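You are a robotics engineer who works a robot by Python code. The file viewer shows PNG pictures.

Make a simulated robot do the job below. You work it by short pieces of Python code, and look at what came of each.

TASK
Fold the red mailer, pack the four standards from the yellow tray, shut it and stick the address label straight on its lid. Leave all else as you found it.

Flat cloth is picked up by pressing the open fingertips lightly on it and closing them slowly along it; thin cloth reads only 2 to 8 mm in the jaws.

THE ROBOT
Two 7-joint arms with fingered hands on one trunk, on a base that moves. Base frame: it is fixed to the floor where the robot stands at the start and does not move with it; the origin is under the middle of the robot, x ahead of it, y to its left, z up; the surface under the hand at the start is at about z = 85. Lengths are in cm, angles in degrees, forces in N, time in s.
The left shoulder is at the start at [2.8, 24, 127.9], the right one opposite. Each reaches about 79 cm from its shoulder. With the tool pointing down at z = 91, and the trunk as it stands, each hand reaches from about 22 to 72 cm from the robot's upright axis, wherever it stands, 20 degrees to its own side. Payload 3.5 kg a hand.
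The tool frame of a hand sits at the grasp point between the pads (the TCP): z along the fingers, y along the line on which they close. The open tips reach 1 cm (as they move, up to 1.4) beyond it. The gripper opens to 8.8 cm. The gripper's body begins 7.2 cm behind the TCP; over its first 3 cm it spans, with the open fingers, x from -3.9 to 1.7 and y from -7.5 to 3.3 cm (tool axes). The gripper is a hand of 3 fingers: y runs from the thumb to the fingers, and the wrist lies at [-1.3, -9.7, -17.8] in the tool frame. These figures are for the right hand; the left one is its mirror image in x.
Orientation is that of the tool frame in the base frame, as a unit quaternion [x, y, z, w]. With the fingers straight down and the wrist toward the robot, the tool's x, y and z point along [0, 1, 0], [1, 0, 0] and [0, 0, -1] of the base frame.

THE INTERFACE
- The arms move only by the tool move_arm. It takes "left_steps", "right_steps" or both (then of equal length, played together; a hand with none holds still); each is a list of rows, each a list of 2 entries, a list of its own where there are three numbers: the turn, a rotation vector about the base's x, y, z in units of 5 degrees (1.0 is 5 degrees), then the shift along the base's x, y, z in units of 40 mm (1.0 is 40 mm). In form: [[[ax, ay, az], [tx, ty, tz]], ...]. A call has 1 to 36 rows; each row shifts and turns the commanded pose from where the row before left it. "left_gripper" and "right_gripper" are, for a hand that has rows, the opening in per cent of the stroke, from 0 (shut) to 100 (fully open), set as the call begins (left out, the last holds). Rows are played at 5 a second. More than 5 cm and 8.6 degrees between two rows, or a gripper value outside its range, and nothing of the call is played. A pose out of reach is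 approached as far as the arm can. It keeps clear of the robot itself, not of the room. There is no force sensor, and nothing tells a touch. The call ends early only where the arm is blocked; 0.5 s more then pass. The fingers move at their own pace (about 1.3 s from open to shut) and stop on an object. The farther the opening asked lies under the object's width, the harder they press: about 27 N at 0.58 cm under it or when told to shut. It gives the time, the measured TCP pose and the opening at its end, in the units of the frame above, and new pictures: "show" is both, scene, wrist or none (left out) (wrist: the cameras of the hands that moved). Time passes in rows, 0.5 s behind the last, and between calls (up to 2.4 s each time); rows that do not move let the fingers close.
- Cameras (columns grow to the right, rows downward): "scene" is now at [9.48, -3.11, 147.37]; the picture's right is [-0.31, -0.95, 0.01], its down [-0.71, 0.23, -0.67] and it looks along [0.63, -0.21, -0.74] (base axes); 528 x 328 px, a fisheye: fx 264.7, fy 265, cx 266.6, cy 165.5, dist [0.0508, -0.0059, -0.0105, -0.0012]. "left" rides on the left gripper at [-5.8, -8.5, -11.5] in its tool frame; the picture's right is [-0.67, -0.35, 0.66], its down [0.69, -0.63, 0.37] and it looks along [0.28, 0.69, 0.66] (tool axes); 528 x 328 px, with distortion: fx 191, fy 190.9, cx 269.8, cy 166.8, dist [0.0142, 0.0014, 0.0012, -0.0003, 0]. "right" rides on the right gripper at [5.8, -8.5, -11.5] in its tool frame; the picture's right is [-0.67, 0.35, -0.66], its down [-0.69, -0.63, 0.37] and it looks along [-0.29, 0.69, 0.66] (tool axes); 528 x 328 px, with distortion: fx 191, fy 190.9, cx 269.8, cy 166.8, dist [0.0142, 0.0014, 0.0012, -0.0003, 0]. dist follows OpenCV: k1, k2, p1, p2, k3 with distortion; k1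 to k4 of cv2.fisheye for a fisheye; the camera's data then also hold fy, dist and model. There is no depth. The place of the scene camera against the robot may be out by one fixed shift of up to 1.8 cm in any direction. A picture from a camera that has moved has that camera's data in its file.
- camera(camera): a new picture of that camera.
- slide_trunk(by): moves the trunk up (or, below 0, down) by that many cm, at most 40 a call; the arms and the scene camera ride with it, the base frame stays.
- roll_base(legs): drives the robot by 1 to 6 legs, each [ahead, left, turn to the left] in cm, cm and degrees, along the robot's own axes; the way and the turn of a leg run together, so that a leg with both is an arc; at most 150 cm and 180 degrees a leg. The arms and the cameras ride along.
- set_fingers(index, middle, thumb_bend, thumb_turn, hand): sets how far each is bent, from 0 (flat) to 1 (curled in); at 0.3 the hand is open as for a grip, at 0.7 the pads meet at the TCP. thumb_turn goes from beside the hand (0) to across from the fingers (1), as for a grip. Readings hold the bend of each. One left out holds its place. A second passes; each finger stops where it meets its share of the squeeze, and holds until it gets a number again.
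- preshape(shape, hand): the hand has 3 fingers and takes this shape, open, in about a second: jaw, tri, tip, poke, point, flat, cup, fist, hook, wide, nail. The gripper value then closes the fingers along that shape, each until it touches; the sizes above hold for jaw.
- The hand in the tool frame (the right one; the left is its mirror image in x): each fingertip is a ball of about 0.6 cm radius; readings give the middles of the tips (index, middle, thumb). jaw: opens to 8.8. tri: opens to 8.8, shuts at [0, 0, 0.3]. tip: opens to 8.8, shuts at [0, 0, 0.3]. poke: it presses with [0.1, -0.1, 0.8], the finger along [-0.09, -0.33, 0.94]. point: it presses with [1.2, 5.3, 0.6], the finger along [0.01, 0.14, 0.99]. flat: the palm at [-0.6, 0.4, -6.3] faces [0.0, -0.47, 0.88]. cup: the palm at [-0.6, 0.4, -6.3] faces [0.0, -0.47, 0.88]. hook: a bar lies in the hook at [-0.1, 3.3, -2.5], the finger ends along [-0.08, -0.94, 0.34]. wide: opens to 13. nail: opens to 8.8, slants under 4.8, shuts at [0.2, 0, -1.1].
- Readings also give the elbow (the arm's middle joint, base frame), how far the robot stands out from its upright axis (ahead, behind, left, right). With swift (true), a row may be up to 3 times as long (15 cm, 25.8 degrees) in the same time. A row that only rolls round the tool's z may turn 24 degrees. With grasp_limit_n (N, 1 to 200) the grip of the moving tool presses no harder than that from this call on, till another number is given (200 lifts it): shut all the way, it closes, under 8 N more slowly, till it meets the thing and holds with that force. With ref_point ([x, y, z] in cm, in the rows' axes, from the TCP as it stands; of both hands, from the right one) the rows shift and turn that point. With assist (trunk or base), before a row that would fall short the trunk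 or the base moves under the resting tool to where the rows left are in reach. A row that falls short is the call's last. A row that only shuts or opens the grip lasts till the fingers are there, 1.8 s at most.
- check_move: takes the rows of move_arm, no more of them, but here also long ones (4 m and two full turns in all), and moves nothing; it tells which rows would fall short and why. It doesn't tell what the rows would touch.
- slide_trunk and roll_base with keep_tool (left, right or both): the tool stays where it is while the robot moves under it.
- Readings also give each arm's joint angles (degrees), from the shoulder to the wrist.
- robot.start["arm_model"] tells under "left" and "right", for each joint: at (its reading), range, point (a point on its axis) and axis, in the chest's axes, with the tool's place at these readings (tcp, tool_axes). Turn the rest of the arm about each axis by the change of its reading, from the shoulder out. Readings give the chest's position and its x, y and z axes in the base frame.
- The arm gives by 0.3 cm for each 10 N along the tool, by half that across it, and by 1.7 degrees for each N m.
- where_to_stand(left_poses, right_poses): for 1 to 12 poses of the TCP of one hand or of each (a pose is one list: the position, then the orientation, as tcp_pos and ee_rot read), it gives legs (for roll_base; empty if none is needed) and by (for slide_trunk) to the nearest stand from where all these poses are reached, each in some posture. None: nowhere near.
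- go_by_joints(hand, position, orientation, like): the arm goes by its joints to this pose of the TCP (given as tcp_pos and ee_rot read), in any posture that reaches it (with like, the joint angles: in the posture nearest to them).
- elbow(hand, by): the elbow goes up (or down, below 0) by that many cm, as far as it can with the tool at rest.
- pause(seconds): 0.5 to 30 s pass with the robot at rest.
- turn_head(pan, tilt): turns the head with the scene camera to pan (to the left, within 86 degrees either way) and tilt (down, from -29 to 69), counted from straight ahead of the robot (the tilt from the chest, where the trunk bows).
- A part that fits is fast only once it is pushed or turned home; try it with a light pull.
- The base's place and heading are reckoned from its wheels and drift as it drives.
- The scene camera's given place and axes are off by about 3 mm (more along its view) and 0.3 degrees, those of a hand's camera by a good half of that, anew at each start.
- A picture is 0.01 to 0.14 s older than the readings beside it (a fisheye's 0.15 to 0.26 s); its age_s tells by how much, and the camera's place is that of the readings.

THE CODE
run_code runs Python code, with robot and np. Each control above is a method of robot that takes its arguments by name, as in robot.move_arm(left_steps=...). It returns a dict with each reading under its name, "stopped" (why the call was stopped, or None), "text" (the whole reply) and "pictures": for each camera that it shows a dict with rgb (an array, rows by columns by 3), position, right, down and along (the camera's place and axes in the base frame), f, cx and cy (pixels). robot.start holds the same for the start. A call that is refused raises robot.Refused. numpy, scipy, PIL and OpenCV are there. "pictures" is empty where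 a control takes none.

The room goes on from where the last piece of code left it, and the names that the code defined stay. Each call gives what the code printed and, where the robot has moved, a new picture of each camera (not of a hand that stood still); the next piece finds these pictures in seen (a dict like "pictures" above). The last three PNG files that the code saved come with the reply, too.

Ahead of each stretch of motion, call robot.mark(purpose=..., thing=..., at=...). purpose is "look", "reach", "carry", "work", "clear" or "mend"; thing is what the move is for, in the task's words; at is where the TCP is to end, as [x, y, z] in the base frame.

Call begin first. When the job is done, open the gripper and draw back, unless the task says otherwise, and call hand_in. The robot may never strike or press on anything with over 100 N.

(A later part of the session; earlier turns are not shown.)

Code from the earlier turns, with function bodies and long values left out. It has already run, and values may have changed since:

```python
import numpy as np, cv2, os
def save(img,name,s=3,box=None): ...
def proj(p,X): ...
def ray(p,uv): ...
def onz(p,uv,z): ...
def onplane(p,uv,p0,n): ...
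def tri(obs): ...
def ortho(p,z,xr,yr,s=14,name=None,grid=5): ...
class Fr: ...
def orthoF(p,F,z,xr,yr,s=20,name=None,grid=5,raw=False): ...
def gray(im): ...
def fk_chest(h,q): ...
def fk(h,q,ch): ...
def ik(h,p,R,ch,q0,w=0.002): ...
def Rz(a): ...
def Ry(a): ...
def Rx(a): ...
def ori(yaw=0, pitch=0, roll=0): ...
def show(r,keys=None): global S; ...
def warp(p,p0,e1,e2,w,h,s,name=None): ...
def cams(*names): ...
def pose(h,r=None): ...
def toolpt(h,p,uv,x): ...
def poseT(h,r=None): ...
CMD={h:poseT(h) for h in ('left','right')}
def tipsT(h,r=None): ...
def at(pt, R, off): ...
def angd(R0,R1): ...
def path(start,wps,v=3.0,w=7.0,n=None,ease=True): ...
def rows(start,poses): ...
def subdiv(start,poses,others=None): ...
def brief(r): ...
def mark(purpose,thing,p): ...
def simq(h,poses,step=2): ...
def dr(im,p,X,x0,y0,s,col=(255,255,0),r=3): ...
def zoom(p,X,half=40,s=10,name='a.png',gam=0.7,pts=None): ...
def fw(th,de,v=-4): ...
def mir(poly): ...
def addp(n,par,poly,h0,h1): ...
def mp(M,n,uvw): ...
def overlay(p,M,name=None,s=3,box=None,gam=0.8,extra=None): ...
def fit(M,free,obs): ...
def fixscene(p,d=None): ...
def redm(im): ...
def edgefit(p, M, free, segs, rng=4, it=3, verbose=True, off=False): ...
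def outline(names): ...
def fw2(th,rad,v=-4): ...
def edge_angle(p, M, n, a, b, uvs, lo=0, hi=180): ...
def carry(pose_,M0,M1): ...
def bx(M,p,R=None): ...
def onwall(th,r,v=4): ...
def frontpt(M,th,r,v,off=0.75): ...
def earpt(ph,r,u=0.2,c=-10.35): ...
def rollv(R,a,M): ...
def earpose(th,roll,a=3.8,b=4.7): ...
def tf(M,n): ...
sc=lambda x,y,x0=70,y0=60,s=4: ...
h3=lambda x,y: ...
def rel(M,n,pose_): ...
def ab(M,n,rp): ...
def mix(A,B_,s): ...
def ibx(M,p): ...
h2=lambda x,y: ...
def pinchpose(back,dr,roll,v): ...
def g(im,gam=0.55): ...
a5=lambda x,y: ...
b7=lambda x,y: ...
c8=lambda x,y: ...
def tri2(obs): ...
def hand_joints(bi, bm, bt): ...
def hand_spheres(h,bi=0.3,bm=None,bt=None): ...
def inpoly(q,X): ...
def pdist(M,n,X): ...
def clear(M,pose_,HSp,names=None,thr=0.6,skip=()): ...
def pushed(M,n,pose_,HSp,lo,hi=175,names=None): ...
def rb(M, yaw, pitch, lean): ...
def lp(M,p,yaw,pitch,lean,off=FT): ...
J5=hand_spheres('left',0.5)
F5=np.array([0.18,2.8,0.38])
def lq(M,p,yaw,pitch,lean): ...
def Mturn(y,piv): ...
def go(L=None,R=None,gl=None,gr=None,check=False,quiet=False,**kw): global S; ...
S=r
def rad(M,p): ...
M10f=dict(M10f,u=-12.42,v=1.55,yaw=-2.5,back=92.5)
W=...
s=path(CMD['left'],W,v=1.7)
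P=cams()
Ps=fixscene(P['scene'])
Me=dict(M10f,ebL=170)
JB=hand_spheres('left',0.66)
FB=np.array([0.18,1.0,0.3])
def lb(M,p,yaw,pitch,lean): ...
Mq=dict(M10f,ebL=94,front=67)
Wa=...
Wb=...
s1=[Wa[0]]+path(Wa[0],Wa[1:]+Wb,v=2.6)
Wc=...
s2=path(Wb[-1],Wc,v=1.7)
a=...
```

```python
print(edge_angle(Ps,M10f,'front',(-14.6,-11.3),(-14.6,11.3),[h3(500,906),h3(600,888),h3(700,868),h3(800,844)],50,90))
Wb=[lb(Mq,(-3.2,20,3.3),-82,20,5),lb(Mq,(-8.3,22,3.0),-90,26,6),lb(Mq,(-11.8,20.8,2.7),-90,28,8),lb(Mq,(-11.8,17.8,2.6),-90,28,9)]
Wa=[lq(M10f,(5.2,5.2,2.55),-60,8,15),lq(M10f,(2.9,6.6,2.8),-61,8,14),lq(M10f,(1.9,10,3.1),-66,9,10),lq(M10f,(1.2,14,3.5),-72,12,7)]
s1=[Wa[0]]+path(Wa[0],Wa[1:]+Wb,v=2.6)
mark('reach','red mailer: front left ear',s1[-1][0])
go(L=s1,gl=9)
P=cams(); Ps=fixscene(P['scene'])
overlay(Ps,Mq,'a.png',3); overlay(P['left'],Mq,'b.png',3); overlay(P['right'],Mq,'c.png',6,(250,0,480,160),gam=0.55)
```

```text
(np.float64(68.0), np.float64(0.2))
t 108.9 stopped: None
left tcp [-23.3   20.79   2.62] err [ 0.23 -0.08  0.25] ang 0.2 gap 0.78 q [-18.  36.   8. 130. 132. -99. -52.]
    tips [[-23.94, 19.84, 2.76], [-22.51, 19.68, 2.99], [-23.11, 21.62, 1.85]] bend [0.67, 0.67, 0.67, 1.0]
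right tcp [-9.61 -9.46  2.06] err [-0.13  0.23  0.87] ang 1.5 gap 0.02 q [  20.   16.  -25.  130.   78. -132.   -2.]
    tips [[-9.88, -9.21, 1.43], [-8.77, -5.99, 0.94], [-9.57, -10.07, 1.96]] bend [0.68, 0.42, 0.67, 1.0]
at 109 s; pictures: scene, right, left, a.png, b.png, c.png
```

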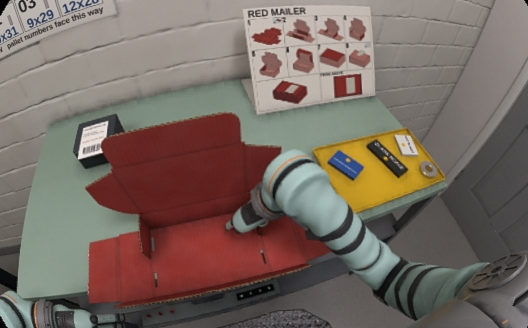

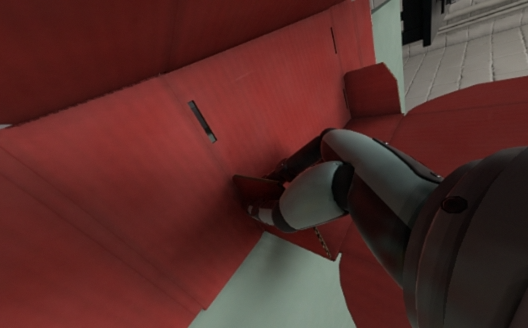

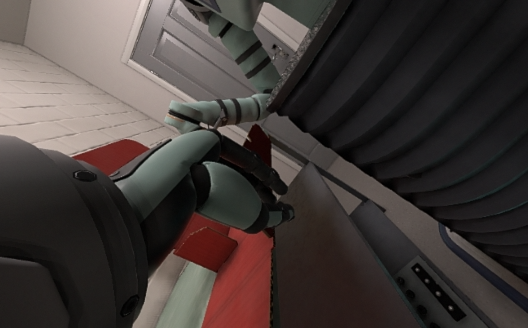

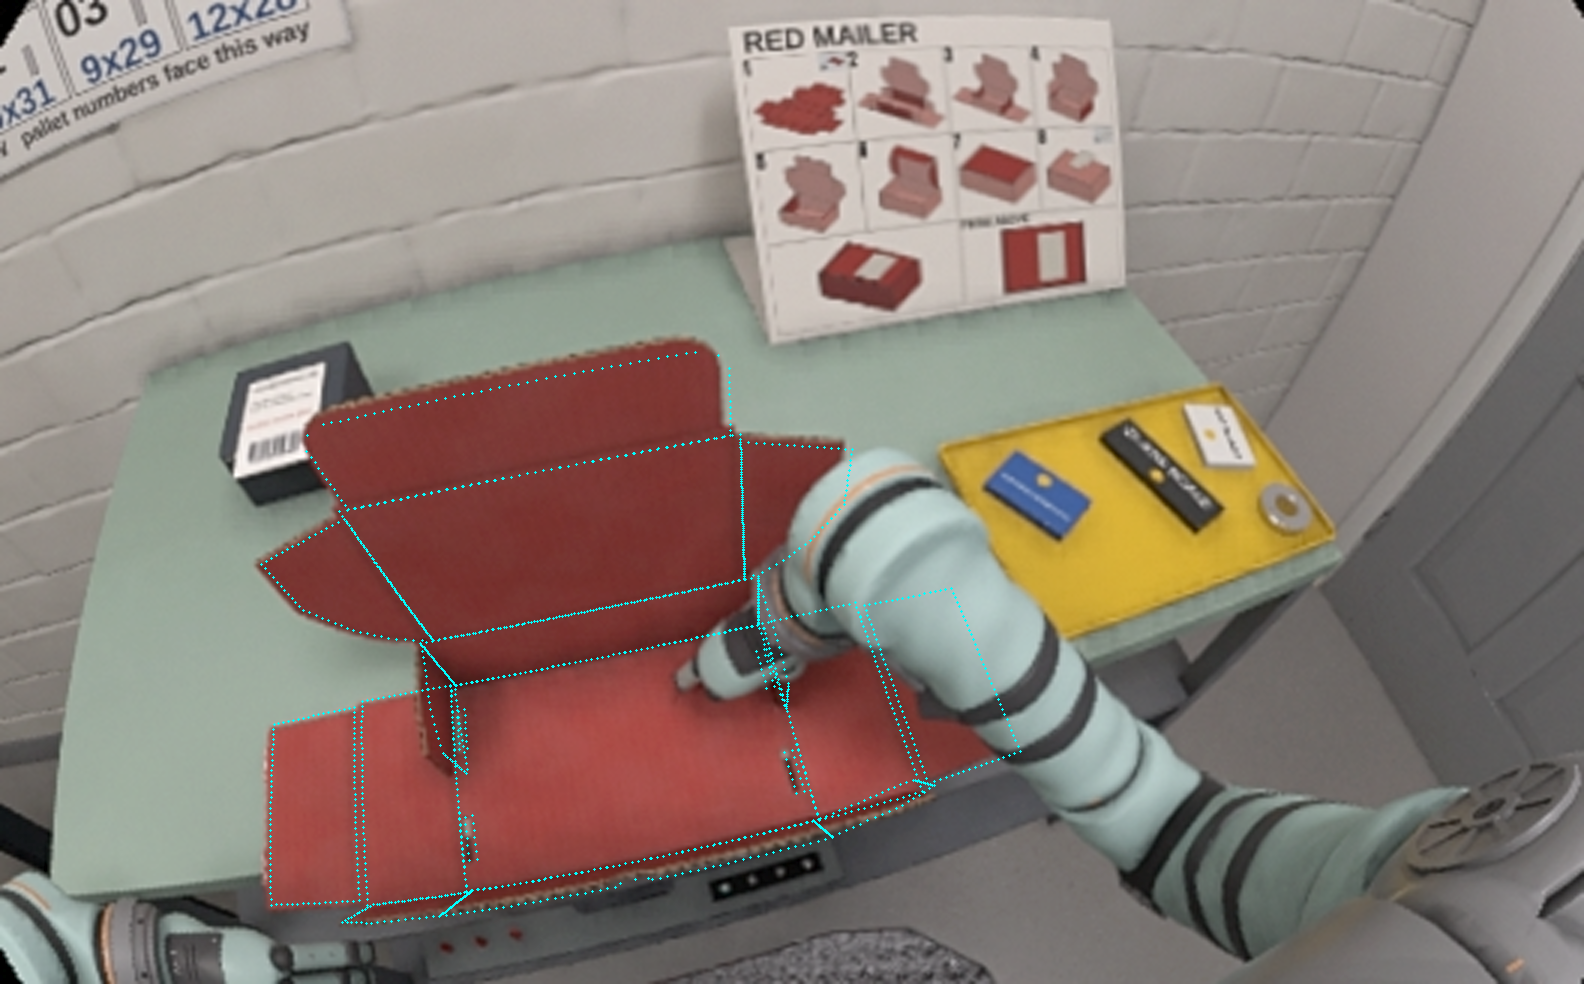

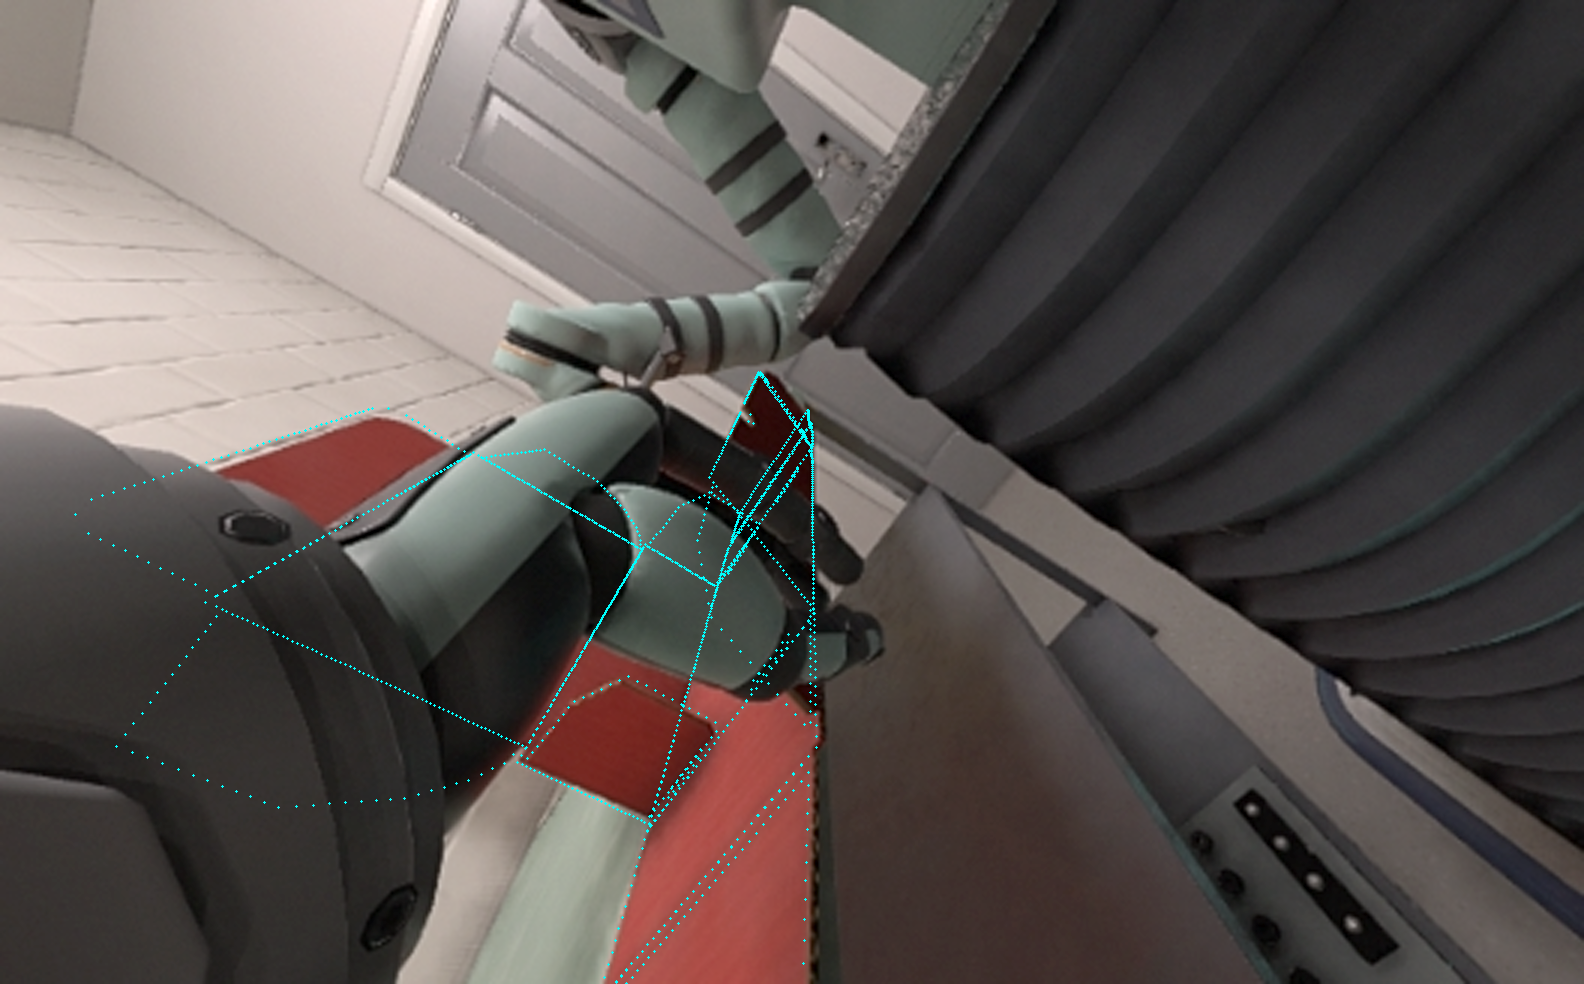

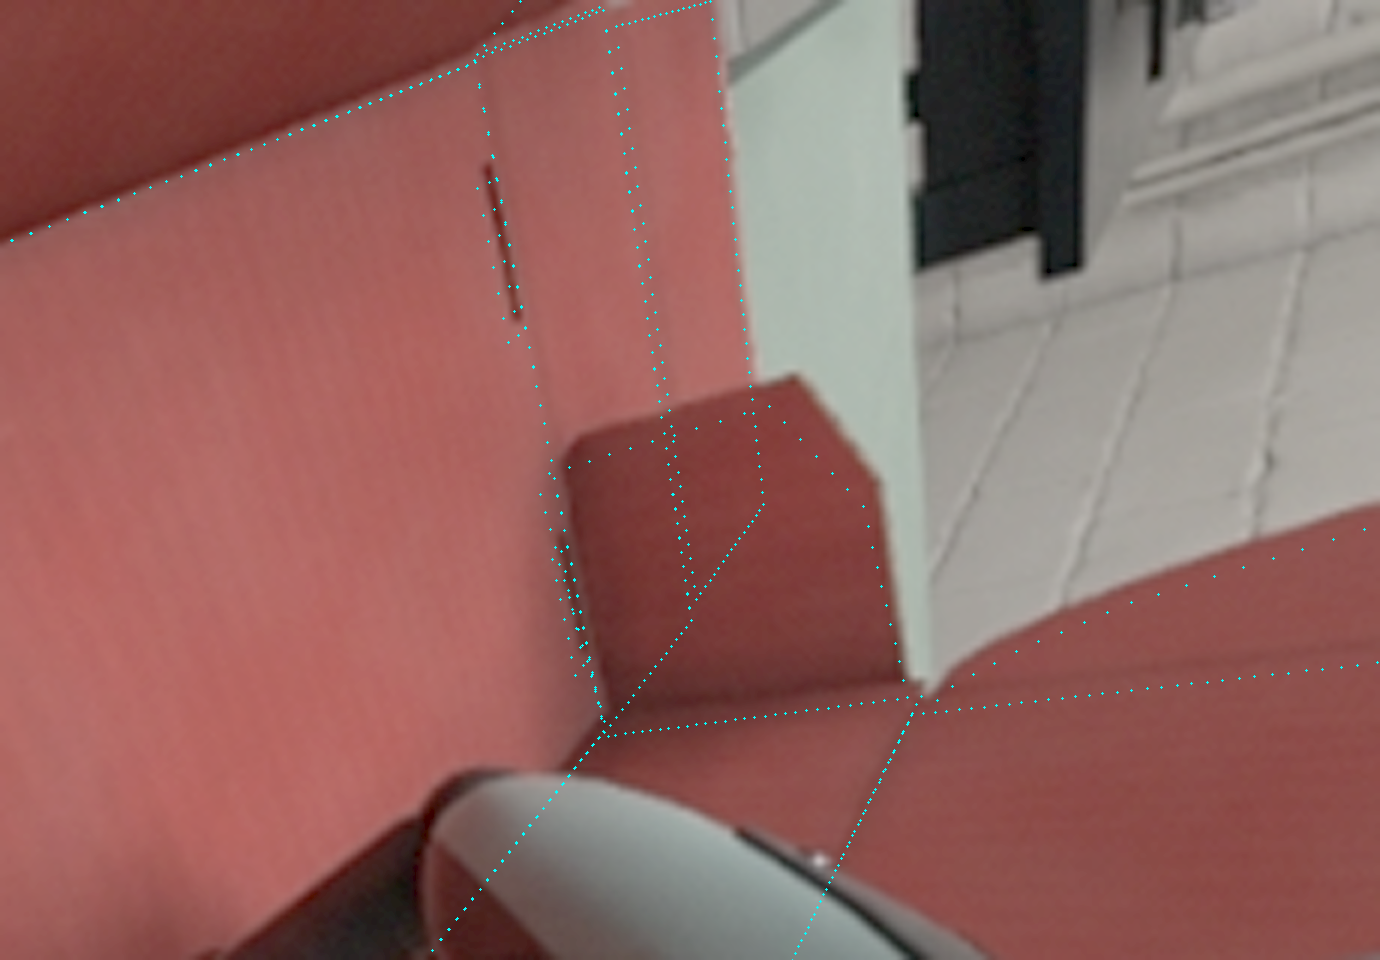

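```python
Mq=dict(Mq,front=68,back=91.5,v=1.65)
print(edge_angle(Ps,Mq,'ebL',(14.35,11.3),(14.05,15.8),[h3(420,690),h3(421,715)],60,120),edge_angle(Ps,Mq,'ebL',(14.05,15.8),(12.7,18.3),[h3(425,745)],60,120))
Mq['ebL']=87
Wc=[lb(Mq,(-8.8,17.3,2.7),-88,28,8),lb(Mq,(-6,16.6,2.9),-86,28,6),lb(Mq,(-4.2,14.6,3.1),-88,28,3),lb(Mq,(-3.3,12,3.2),-92,28,0),lb(Mq,(-3.4,9,3.1),-98,27,0),lb(Mq,(-4.7,6.5,2.8),-103,26,0),lb(Mq,(-6.7,5.3,2.4),-105,25,0)]
s2=path(CMD['left'],Wc,v=1.7)
a=0
for p in s2:
    a,who=pushed(Mq,'efL',p,JB,a,185); print(ibx(Mq,p[0]+p[1]@FB).round(1),a,who,clear(dict(Mq,efL=a),p,JB,thr=0.8,skip=['efL']))
mark('work','red mailer: front left ear in',s2[-1][0])
go(L=s2)
P=cams(); Ps=fixscene(P['scene']); Me=dict(Mq,efL=168,front=60)
overlay(Ps,Me,'a.png',3); overlay(P['left'],Me,'b.png',3); overlay(P['right'],Me,'c.png',6,(250,0,480,160),gam=0.55)
```

```text
(np.float64(87.0), np.float64(1.0)) (np.float64(86.0), np.float64(0.1))
[-10.9  17.6   2.6] 0.0 None []
[-9.9 17.5  2.7] 11.0 ('middleP', [-13.8, 17.0, -0.7]) []
[-8.7 17.3  2.7] 23.0 ('middleP', [-13.4, 17.0, -0.8]) []
[-7.2 17.   2.8] 37.0 ('middleP', [-12.9, 17.3, -0.8]) []
[-5.8 16.5  2.9] 50.0 ('middleP', [-12.4, 17.7, -0.8]) []
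[-4.6 15.2  3.1] 66.0 ('middleP', [-12.0, 17.9, -0.8]) []
[-3.7 13.6  3.2] 82.0 ('middleP', [-11.7, 18.0, -0.8]) []
[-3.3 11.7  3.2] 98.0 ('middleP', [-11.6, 18.2, -0.8]) []
[-3.3  9.9  3.1] 116.0 ('indexD', [-9.0, 15.8, -0.7]) []
[-3.5  8.4  3.1] 133.0 ('indexD', [-9.0, 16.3, -0.7]) []
[-4.2  7.1  2.9] 148.0 ('indexD', [-9.1, 16.6, -0.7]) []
[-5.   6.2  2.7] 159.0 ('indexD', [-9.2, 16.9, -0.7]) []
[-5.8  5.7  2.6] 169.0 ('indexD', [-9.4, 17.0, -0.7]) ['base/thumbD 0.78']
[-6.7  5.3  2.4] 178.0 ('indexD', [-9.5, 17.2, -0.7]) ['base/thumbD 0.62', 'front/indexD 0.26']
t 112.2 stopped: None
left tcp [-18.74   8.1    2.71] err [ 0.01 -0.17  0.46] ang 0.2 gap 0.77 q [ 13.  33. -22. 122. 122. -98. -31.]
    tips [[-19.34, 7.31, 2.76], [-18.11, 6.83, 2.95], [-18.43, 8.93, 1.97]] bend [0.67, 0.67, 0.67, 1.0]
right tcp [-9.6  -9.46  2.06] err [-0.12  0.22  0.87] ang 1.4 gap 0.02 q [  20.   16.  -25.  130.   78. -131.   -3.]
    tips [[-9.87, -9.21, 1.43], [-8.76, -6.0, 0.94], [-9.56, -10.08, 1.96]] bend [0.68, 0.42, 0.67, 1.0]
at 112 s; pictures: scene, left, a.png, b.png, c.png
```

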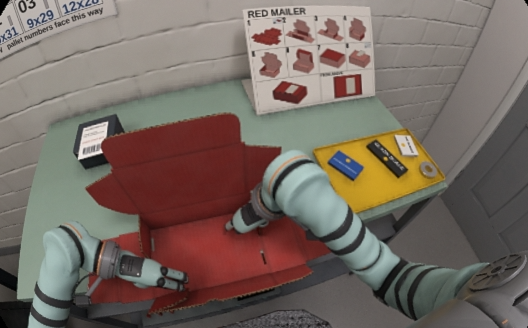

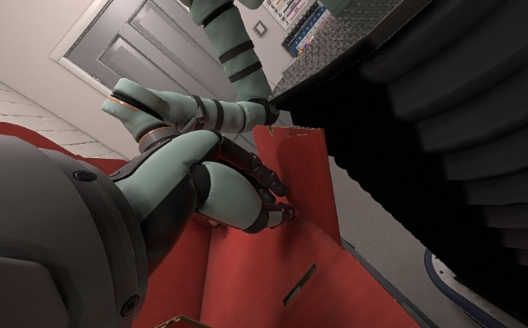

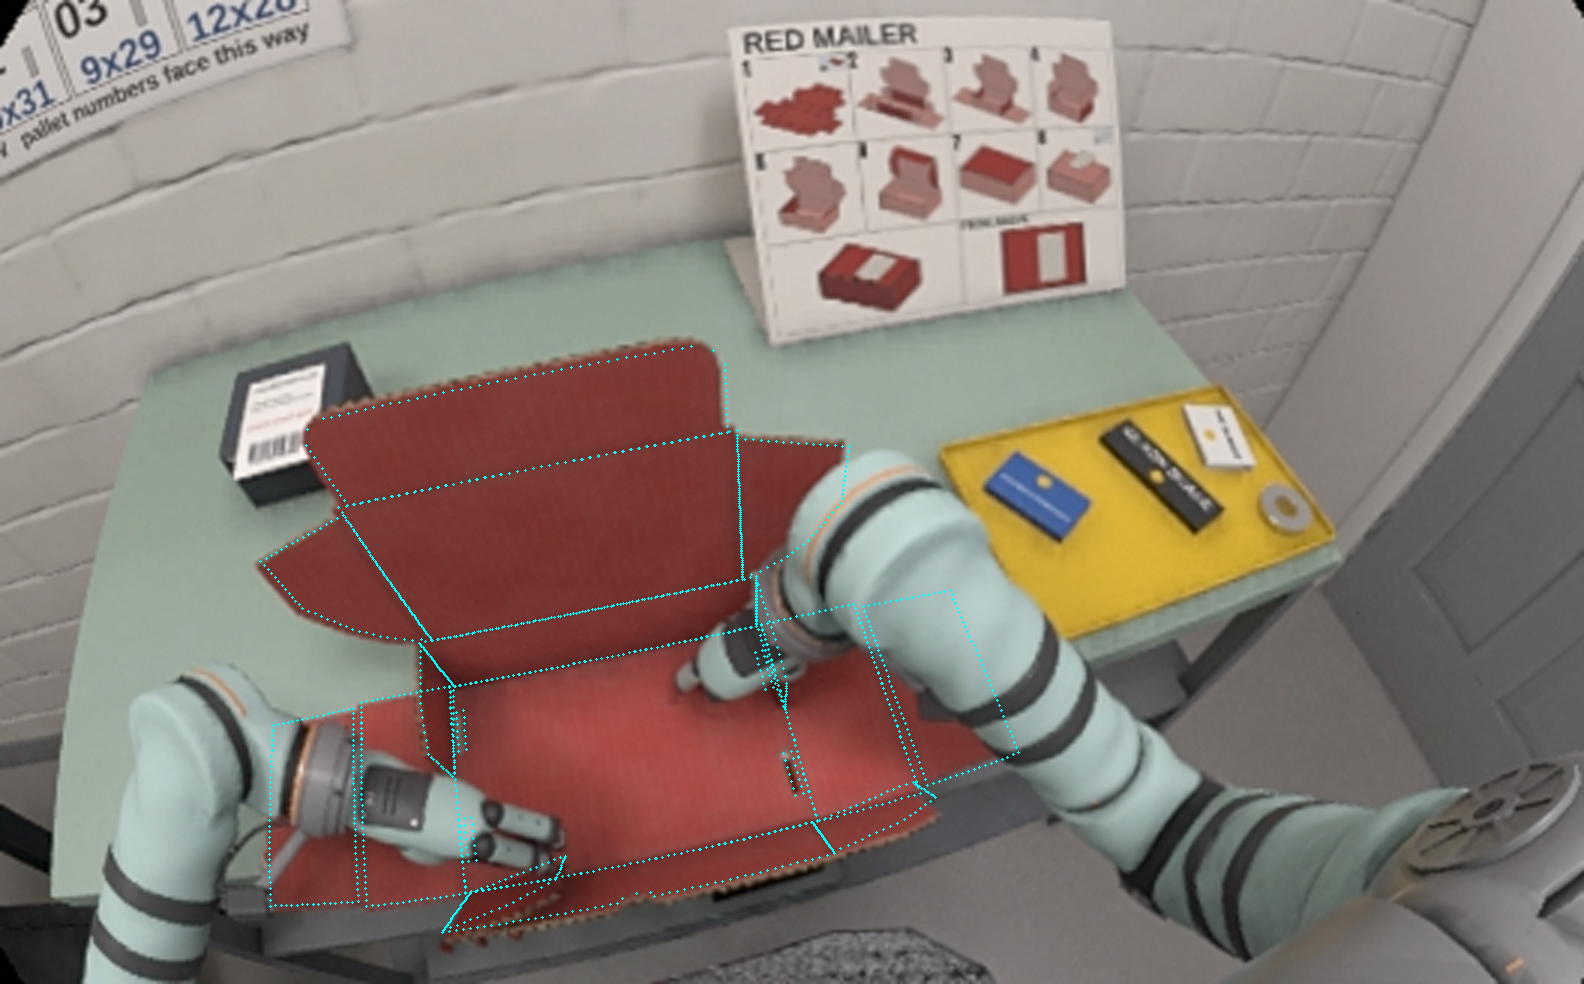

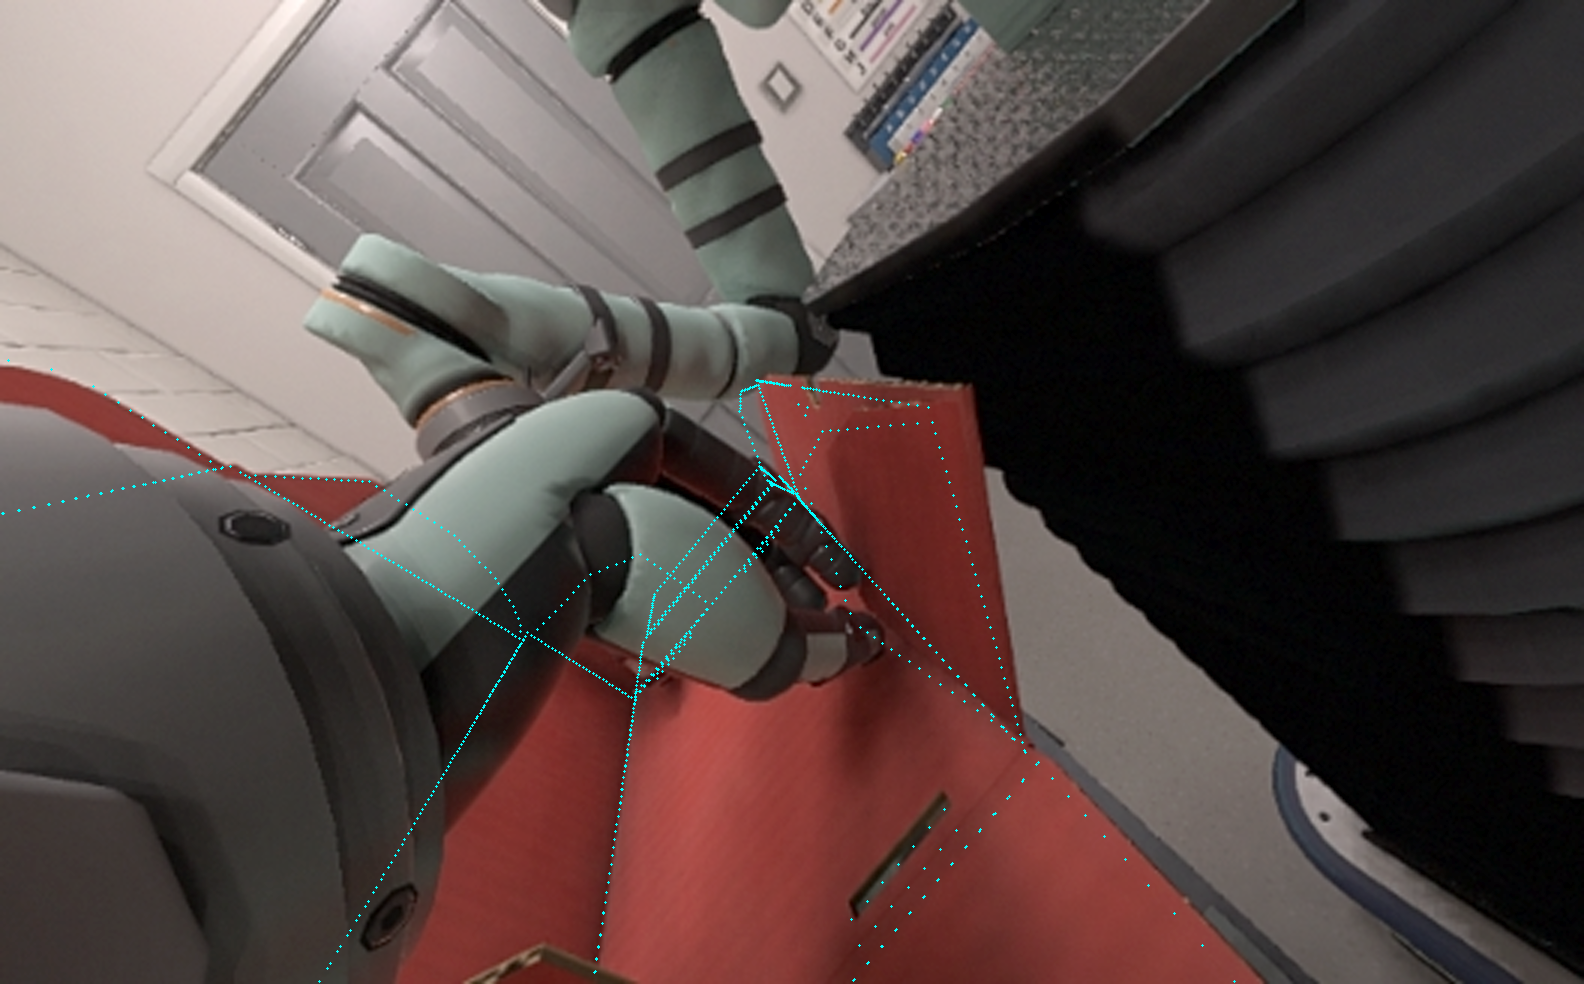

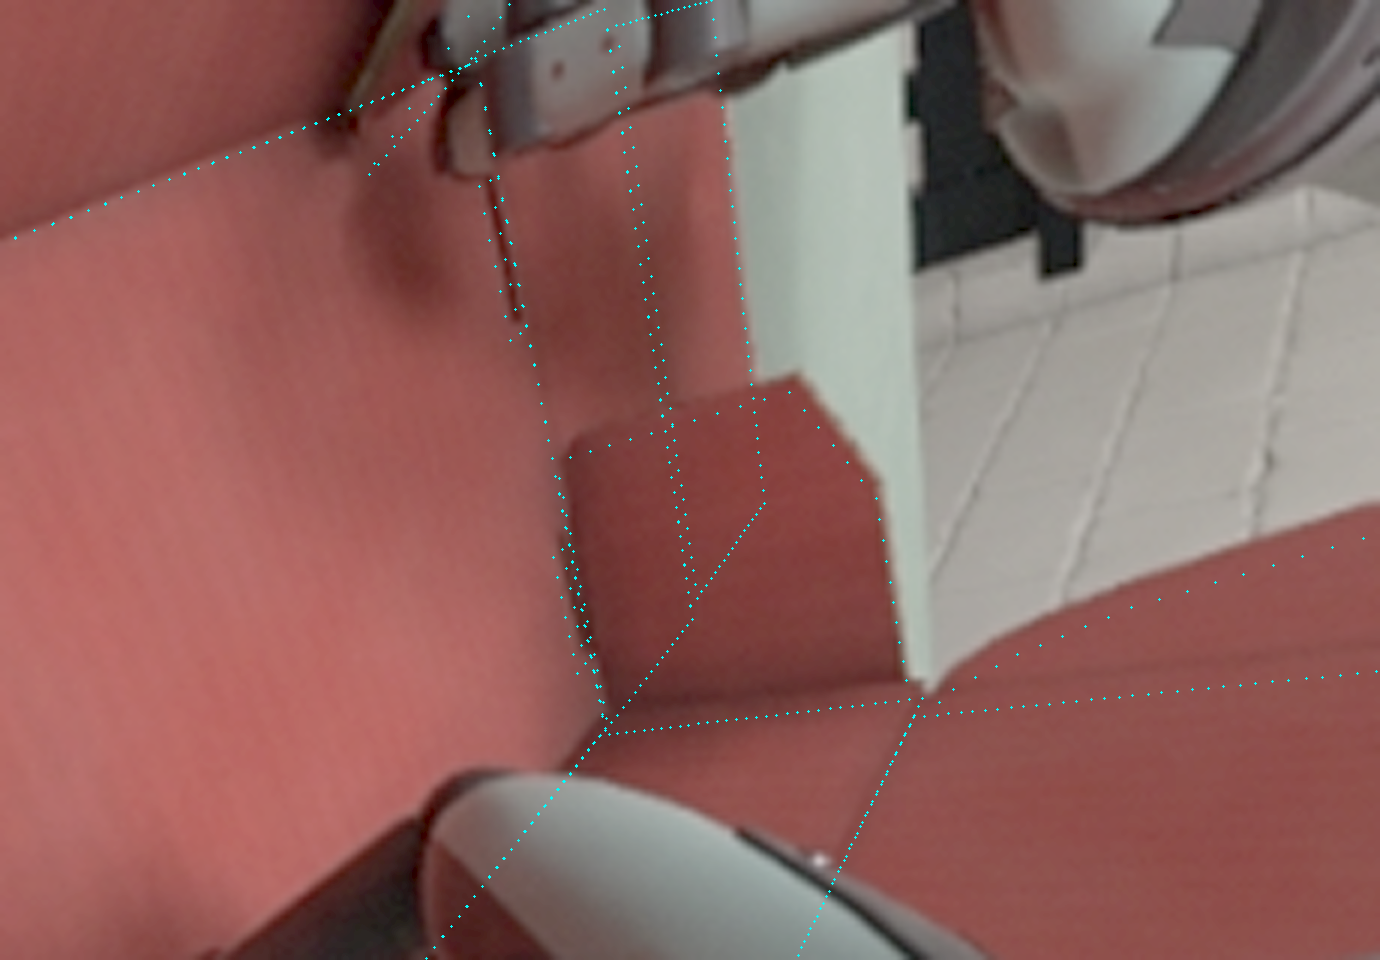

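```python
print(edge_angle(Ps,Mq,'front',(-14.6,-11.3),(-14.6,11.3),[h3(600,914),h3(700,892),h3(800,868)],40,90))
Pl=P['left']; Me=fit(dict(Mq,front=55,efL=172),['front','efL'],[(Pl,'front',(-14.6,11.3),h3(972,384)),(Pl,'efL',(-14.05,15.8),h3(862,408)),(Pl,'efL',(-12.7,18.3),h3(826,432))])
Mw=dict(Mq,front=55,efL=92)
Wa=[lb(Mq,(-4.4,6.9,3.0),-102,26,0),lb(Mq,(-3.4,9.5,3.4),-98,27,0),lb(Mq,(-3.7,12.6,3.8),-95,30,0),lb(Mq,(-6,14.8,4.2),-93,35,0),lb(Mq,(-10.5,14.8,4.2),-91,41,0),lb(Mq,(-13.6,12.6,4),-90,45,0),lb(Mq,(-13.5,10.2,4),-90,46,0)]
s1=path(CMD['left'],Wa,v=2.3)
for p in s1: print(ibx(Mq,p[0]+p[1]@FB).round(1),clear(Mw,p,JB,thr=0.8))
Wb=[lb(Mq,(-12,10,4.1),-90,46,0),lb(Mq,(-10.5,10,4.2),-90,46,0)]
s2=path(Wa[-1],Wb,n=3); a=55
for p in s2:
    a,who=pushed(Mw,'front',p,JB,a,120); print(a,who)
simq('left',s1+s2,2); r=go(L=s1+s2,check=True)
```

```text
(np.float64(57.0), np.float64(0.2))
{'front': 53.02, 'efL': 171.68} res [1.4 2.5 0.3 1.8 2.5 8.2]
[-5.5  5.9  2.7] ['efL/thumbP -0.98']
[-4.5  6.8  3. ] ['efL/thumbM -0.87']
[-3.6  8.3  3.2] ['efL/thumbM -0.74']
[-3.4 10.4  3.5] ['efL/indexP -0.75']
[-3.7 12.7  3.8] ['efL/middleP 0.63']
[-5.5 14.7  4.2] []
[-7.9 14.8  4.2] []
[-10.3  14.8   4.2] []
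[-12.4  14.1   4.1] []
[-13.6  12.8   4. ] []
[-13.6  11.6   4. ] []
[-13.5  10.2   4. ] ['front/middleM 0.40', 'efL/middleM 0.67']
60.0 ('middleM', [-14.9, 10.7, -0.7])
72.0 ('middleM', [-14.8, 10.7, -0.8])
79.0 ('middleM', [-14.9, 10.7, -0.7])
1 [ 14.  34. -19. 118. 123. -98. -33.] err 0.00 elbow [-35.  40.   7.] wrist [-11.  25.  15.]
3 [ 10.  36. -12. 118. 127. -97. -35.] err 0.00 elbow [-37.  42.   8.] wrist [-11.  30.  15.]
5 [  0.  39.  -3. 118. 137. -98. -42.] err 0.00 elbow [-41.  43.   8.] wrist [-14.  35.  13.]
7 [-11.  36.   1. 122. 141. -98. -48.] err 0.00 elbow [-48.  42.   8.] wrist [-20.  37.  11.]
9 [-18.  31.   0. 126. 140. -98. -51.] err 0.00 elbow [-52.  40.   8.] wrist [-23.  35.   9.]
11 [-18.  28.  -3. 127. 136. -96. -50.] err 0.00 elbow [-52.  38.   7.] wrist [-23.  33.   9.]
13 [-13.  28.  -3. 125. 136. -96. -49.] err 0.00 elbow [-49.  38.   6.] wrist [-21.  32.   9.]
14 [-12.  28.  -4. 124. 136. -95. -48.] err 0.00 elbow [-48.  38.   6.] wrist [-20.  32.   9.]
left 15 rows; max step 2.7 cm 4.2 deg
every row is in reach
left fingertips at the last pose, as now bent (base frame): [[34.5, -13.7, 89.4], [35.8, -14.3, 89.4], [35.3, -12.5, 87.9]]
at 112 s; pictures: scene
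```

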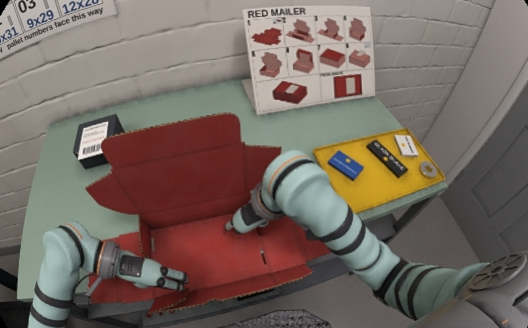

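```python
Wa=[lb(Mq,(-5.0,6.9,3.0),-102,26,0),lb(Mq,(-4.4,9.5,3.4),-98,27,0),lb(Mq,(-4.6,12.8,3.8),-95,30,0),lb(Mq,(-6.5,15,4.2),-93,35,0),lb(Mq,(-10.8,14.8,4.2),-91,41,0),lb(Mq,(-13.9,12.4,4),-90,45,0),lb(Mq,(-13.8,9.5,4),-90,46,0)]
s1=path(CMD['left'],Wa,v=2.3)
Wb=[lb(Mq,(-10.5,9.4,4.2),-90,46,0)]
s2=path(Wa[-1],Wb,n=3)
JS=hand_spheres('left',0.25,0.25,0.65)
Ji,Jm,Jt=hand_joints(0.25,0.25,0.65); MS=Jm[3]*[-1,1,1]; TS=Jt[3]*[-1,1,1]; print(MS,TS)
PRE=lp(Mq,(-9.6,23.5,-1.1),-47,55,0,MS)
Wc=[lb(Mq,(-12.6,10.6,4),-88,47,0),lb(Mq,(-13.2,16,2),-76,50,0),lb(Mq,(-12.6,22,-2),-60,53,0),PRE]
s3=path(Wb[-1],Wc,v=3)
for p in s3: print(ibx(Mq,p[0]+p[1]@FB).round(1),clear(dict(Mw,front=68),p,JB,thr=1.0))
print(clear(dict(Mw,front=68),PRE,JS,thr=2.5))
simq('left',s1+s2+s3,3); r=go(L=s1+s2+s3,check=True)
```

```text
[ 0.88  5.64 -0.04] [-0.   -1.22  0.28]
[-12.1  10.1   4.1] ['front/middleM 0.40', 'efL/middleM 0.66']
[-12.8  11.4   3.8] []
[-13.1  13.8   3. ] []
[-13.2  16.6   1.7] []
[-13.   19.5  -0.1] []
[-12.6  21.8  -1.8] []
[-12.3  23.2  -3.2] []
[-12.   24.2  -4.2] []
[-11.7  24.8  -5.1] []
['inL/middleD 2.27']
2 [ 11.  35. -15. 119. 125. -97. -34.] err 0.00 elbow [-36.  41.   7.] wrist [-12.  28.  15.]
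5 [ -2.  39.  -2. 119. 138. -98. -43.] err 0.00 elbow [-43.  43.   8.] wrist [-15.  36.  13.]
8 [-18.  33.   1. 126. 141. -98. -51.] err 0.00 elbow [-51.  41.   8.] wrist [-23.  36.  10.]
11 [-18.  27.  -4. 128. 135. -96. -50.] err 0.00 elbow [-52.  38.   7.] wrist [-24.  32.   9.]
14 [-12.  27.  -4. 124. 134. -95. -48.] err 0.00 elbow [-48.  38.   6.] wrist [-21.  32.   9.]
17 [-24.  25.   5. 124. 140. -96. -57.] err 0.00 elbow [-55.  37.   8.] wrist [-26.  37.   7.]
20 [-30.  18.  16. 110. 148. -97. -71.] err 0.00 elbow [-58.  34.   8.] wrist [-33.  43.   1.]
23 [-31.  10.  21. 102. 148. -95. -79.] err 0.00 elbow [-59.  30.   7.] wrist [-36.  44.  -3.]
left 24 rows; max step 3.3 cm 7.2 deg
every row is in reach
left fingertips at the last pose, as now bent (base frame): [[38.2, 0.2, 80.1], [39.5, 0.7, 80.1], [38.1, 1.4, 78.4]]
at 112 s; pictures: scene
```

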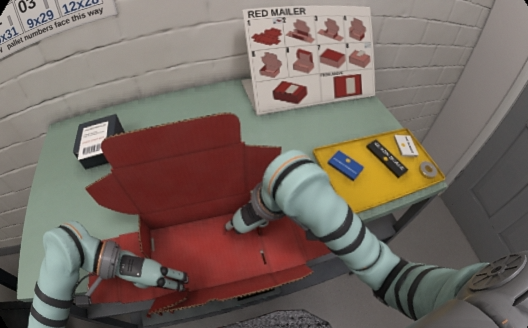

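```python
PRE=lp(Mq,(-9.0,23.2,-1.2),-47,55,0,MS)
Wc[-1]=PRE; s3=path(Wb[-1],Wc,v=3)
mark('work','red mailer: front wall up',s2[-1][0])
go(L=s1+s2,quiet=True)
if 'out of reach' not in S['text'] and not S['stopped']:
    mark('reach','red mailer: left side wall',s3[-1][0])
    go(L=s3,quiet=True)
    r=robot.set_fingers(index=0.25,middle=0.25,thumb_bend=0.65,hand='left'); S=r
brief(S); print(S['left_fingertips'])
P=cams(); Ps=fixscene(P['scene']); Me=dict(Mq,efL=90,front=68)
overlay(Ps,Me,'a.png',3); overlay(P['left'],Me,'b.png',3); overlay(P['right'],Me,'c.png',6,(250,0,480,160),gam=0.55)
```

```text
t 119.0 stopped: None
left tcp [-23.3   27.03  -5.65] err [-0.15 -0.06  0.19] ang 0.4 gap 5.24 q [-30.  10.  21. 103. 147. -94. -79.]
    tips [[-21.73, 24.21, -1.17], [-20.45, 25.02, -1.45], [-23.57, 27.32, -6.84]] bend [0.26, 0.27, 0.66, 1.0]
right tcp [-9.63 -9.5   2.06] err [-0.15  0.19  0.87] ang 1.5 gap 0.02 q [  20.   16.  -25.  130.   78. -131.   -3.]
    tips [[-9.9, -9.24, 1.43], [-8.79, -6.03, 0.94], [-9.59, -10.11, 1.96]] bend [0.68, 0.42, 0.67, 1.0]
[[-0.62, 5.48, 0.01], [0.88, 5.38, 0.34], [-0.01, -1.2, 0.36]]
at 119 s; pictures: scene, left, a.png, b.png, c.png
```

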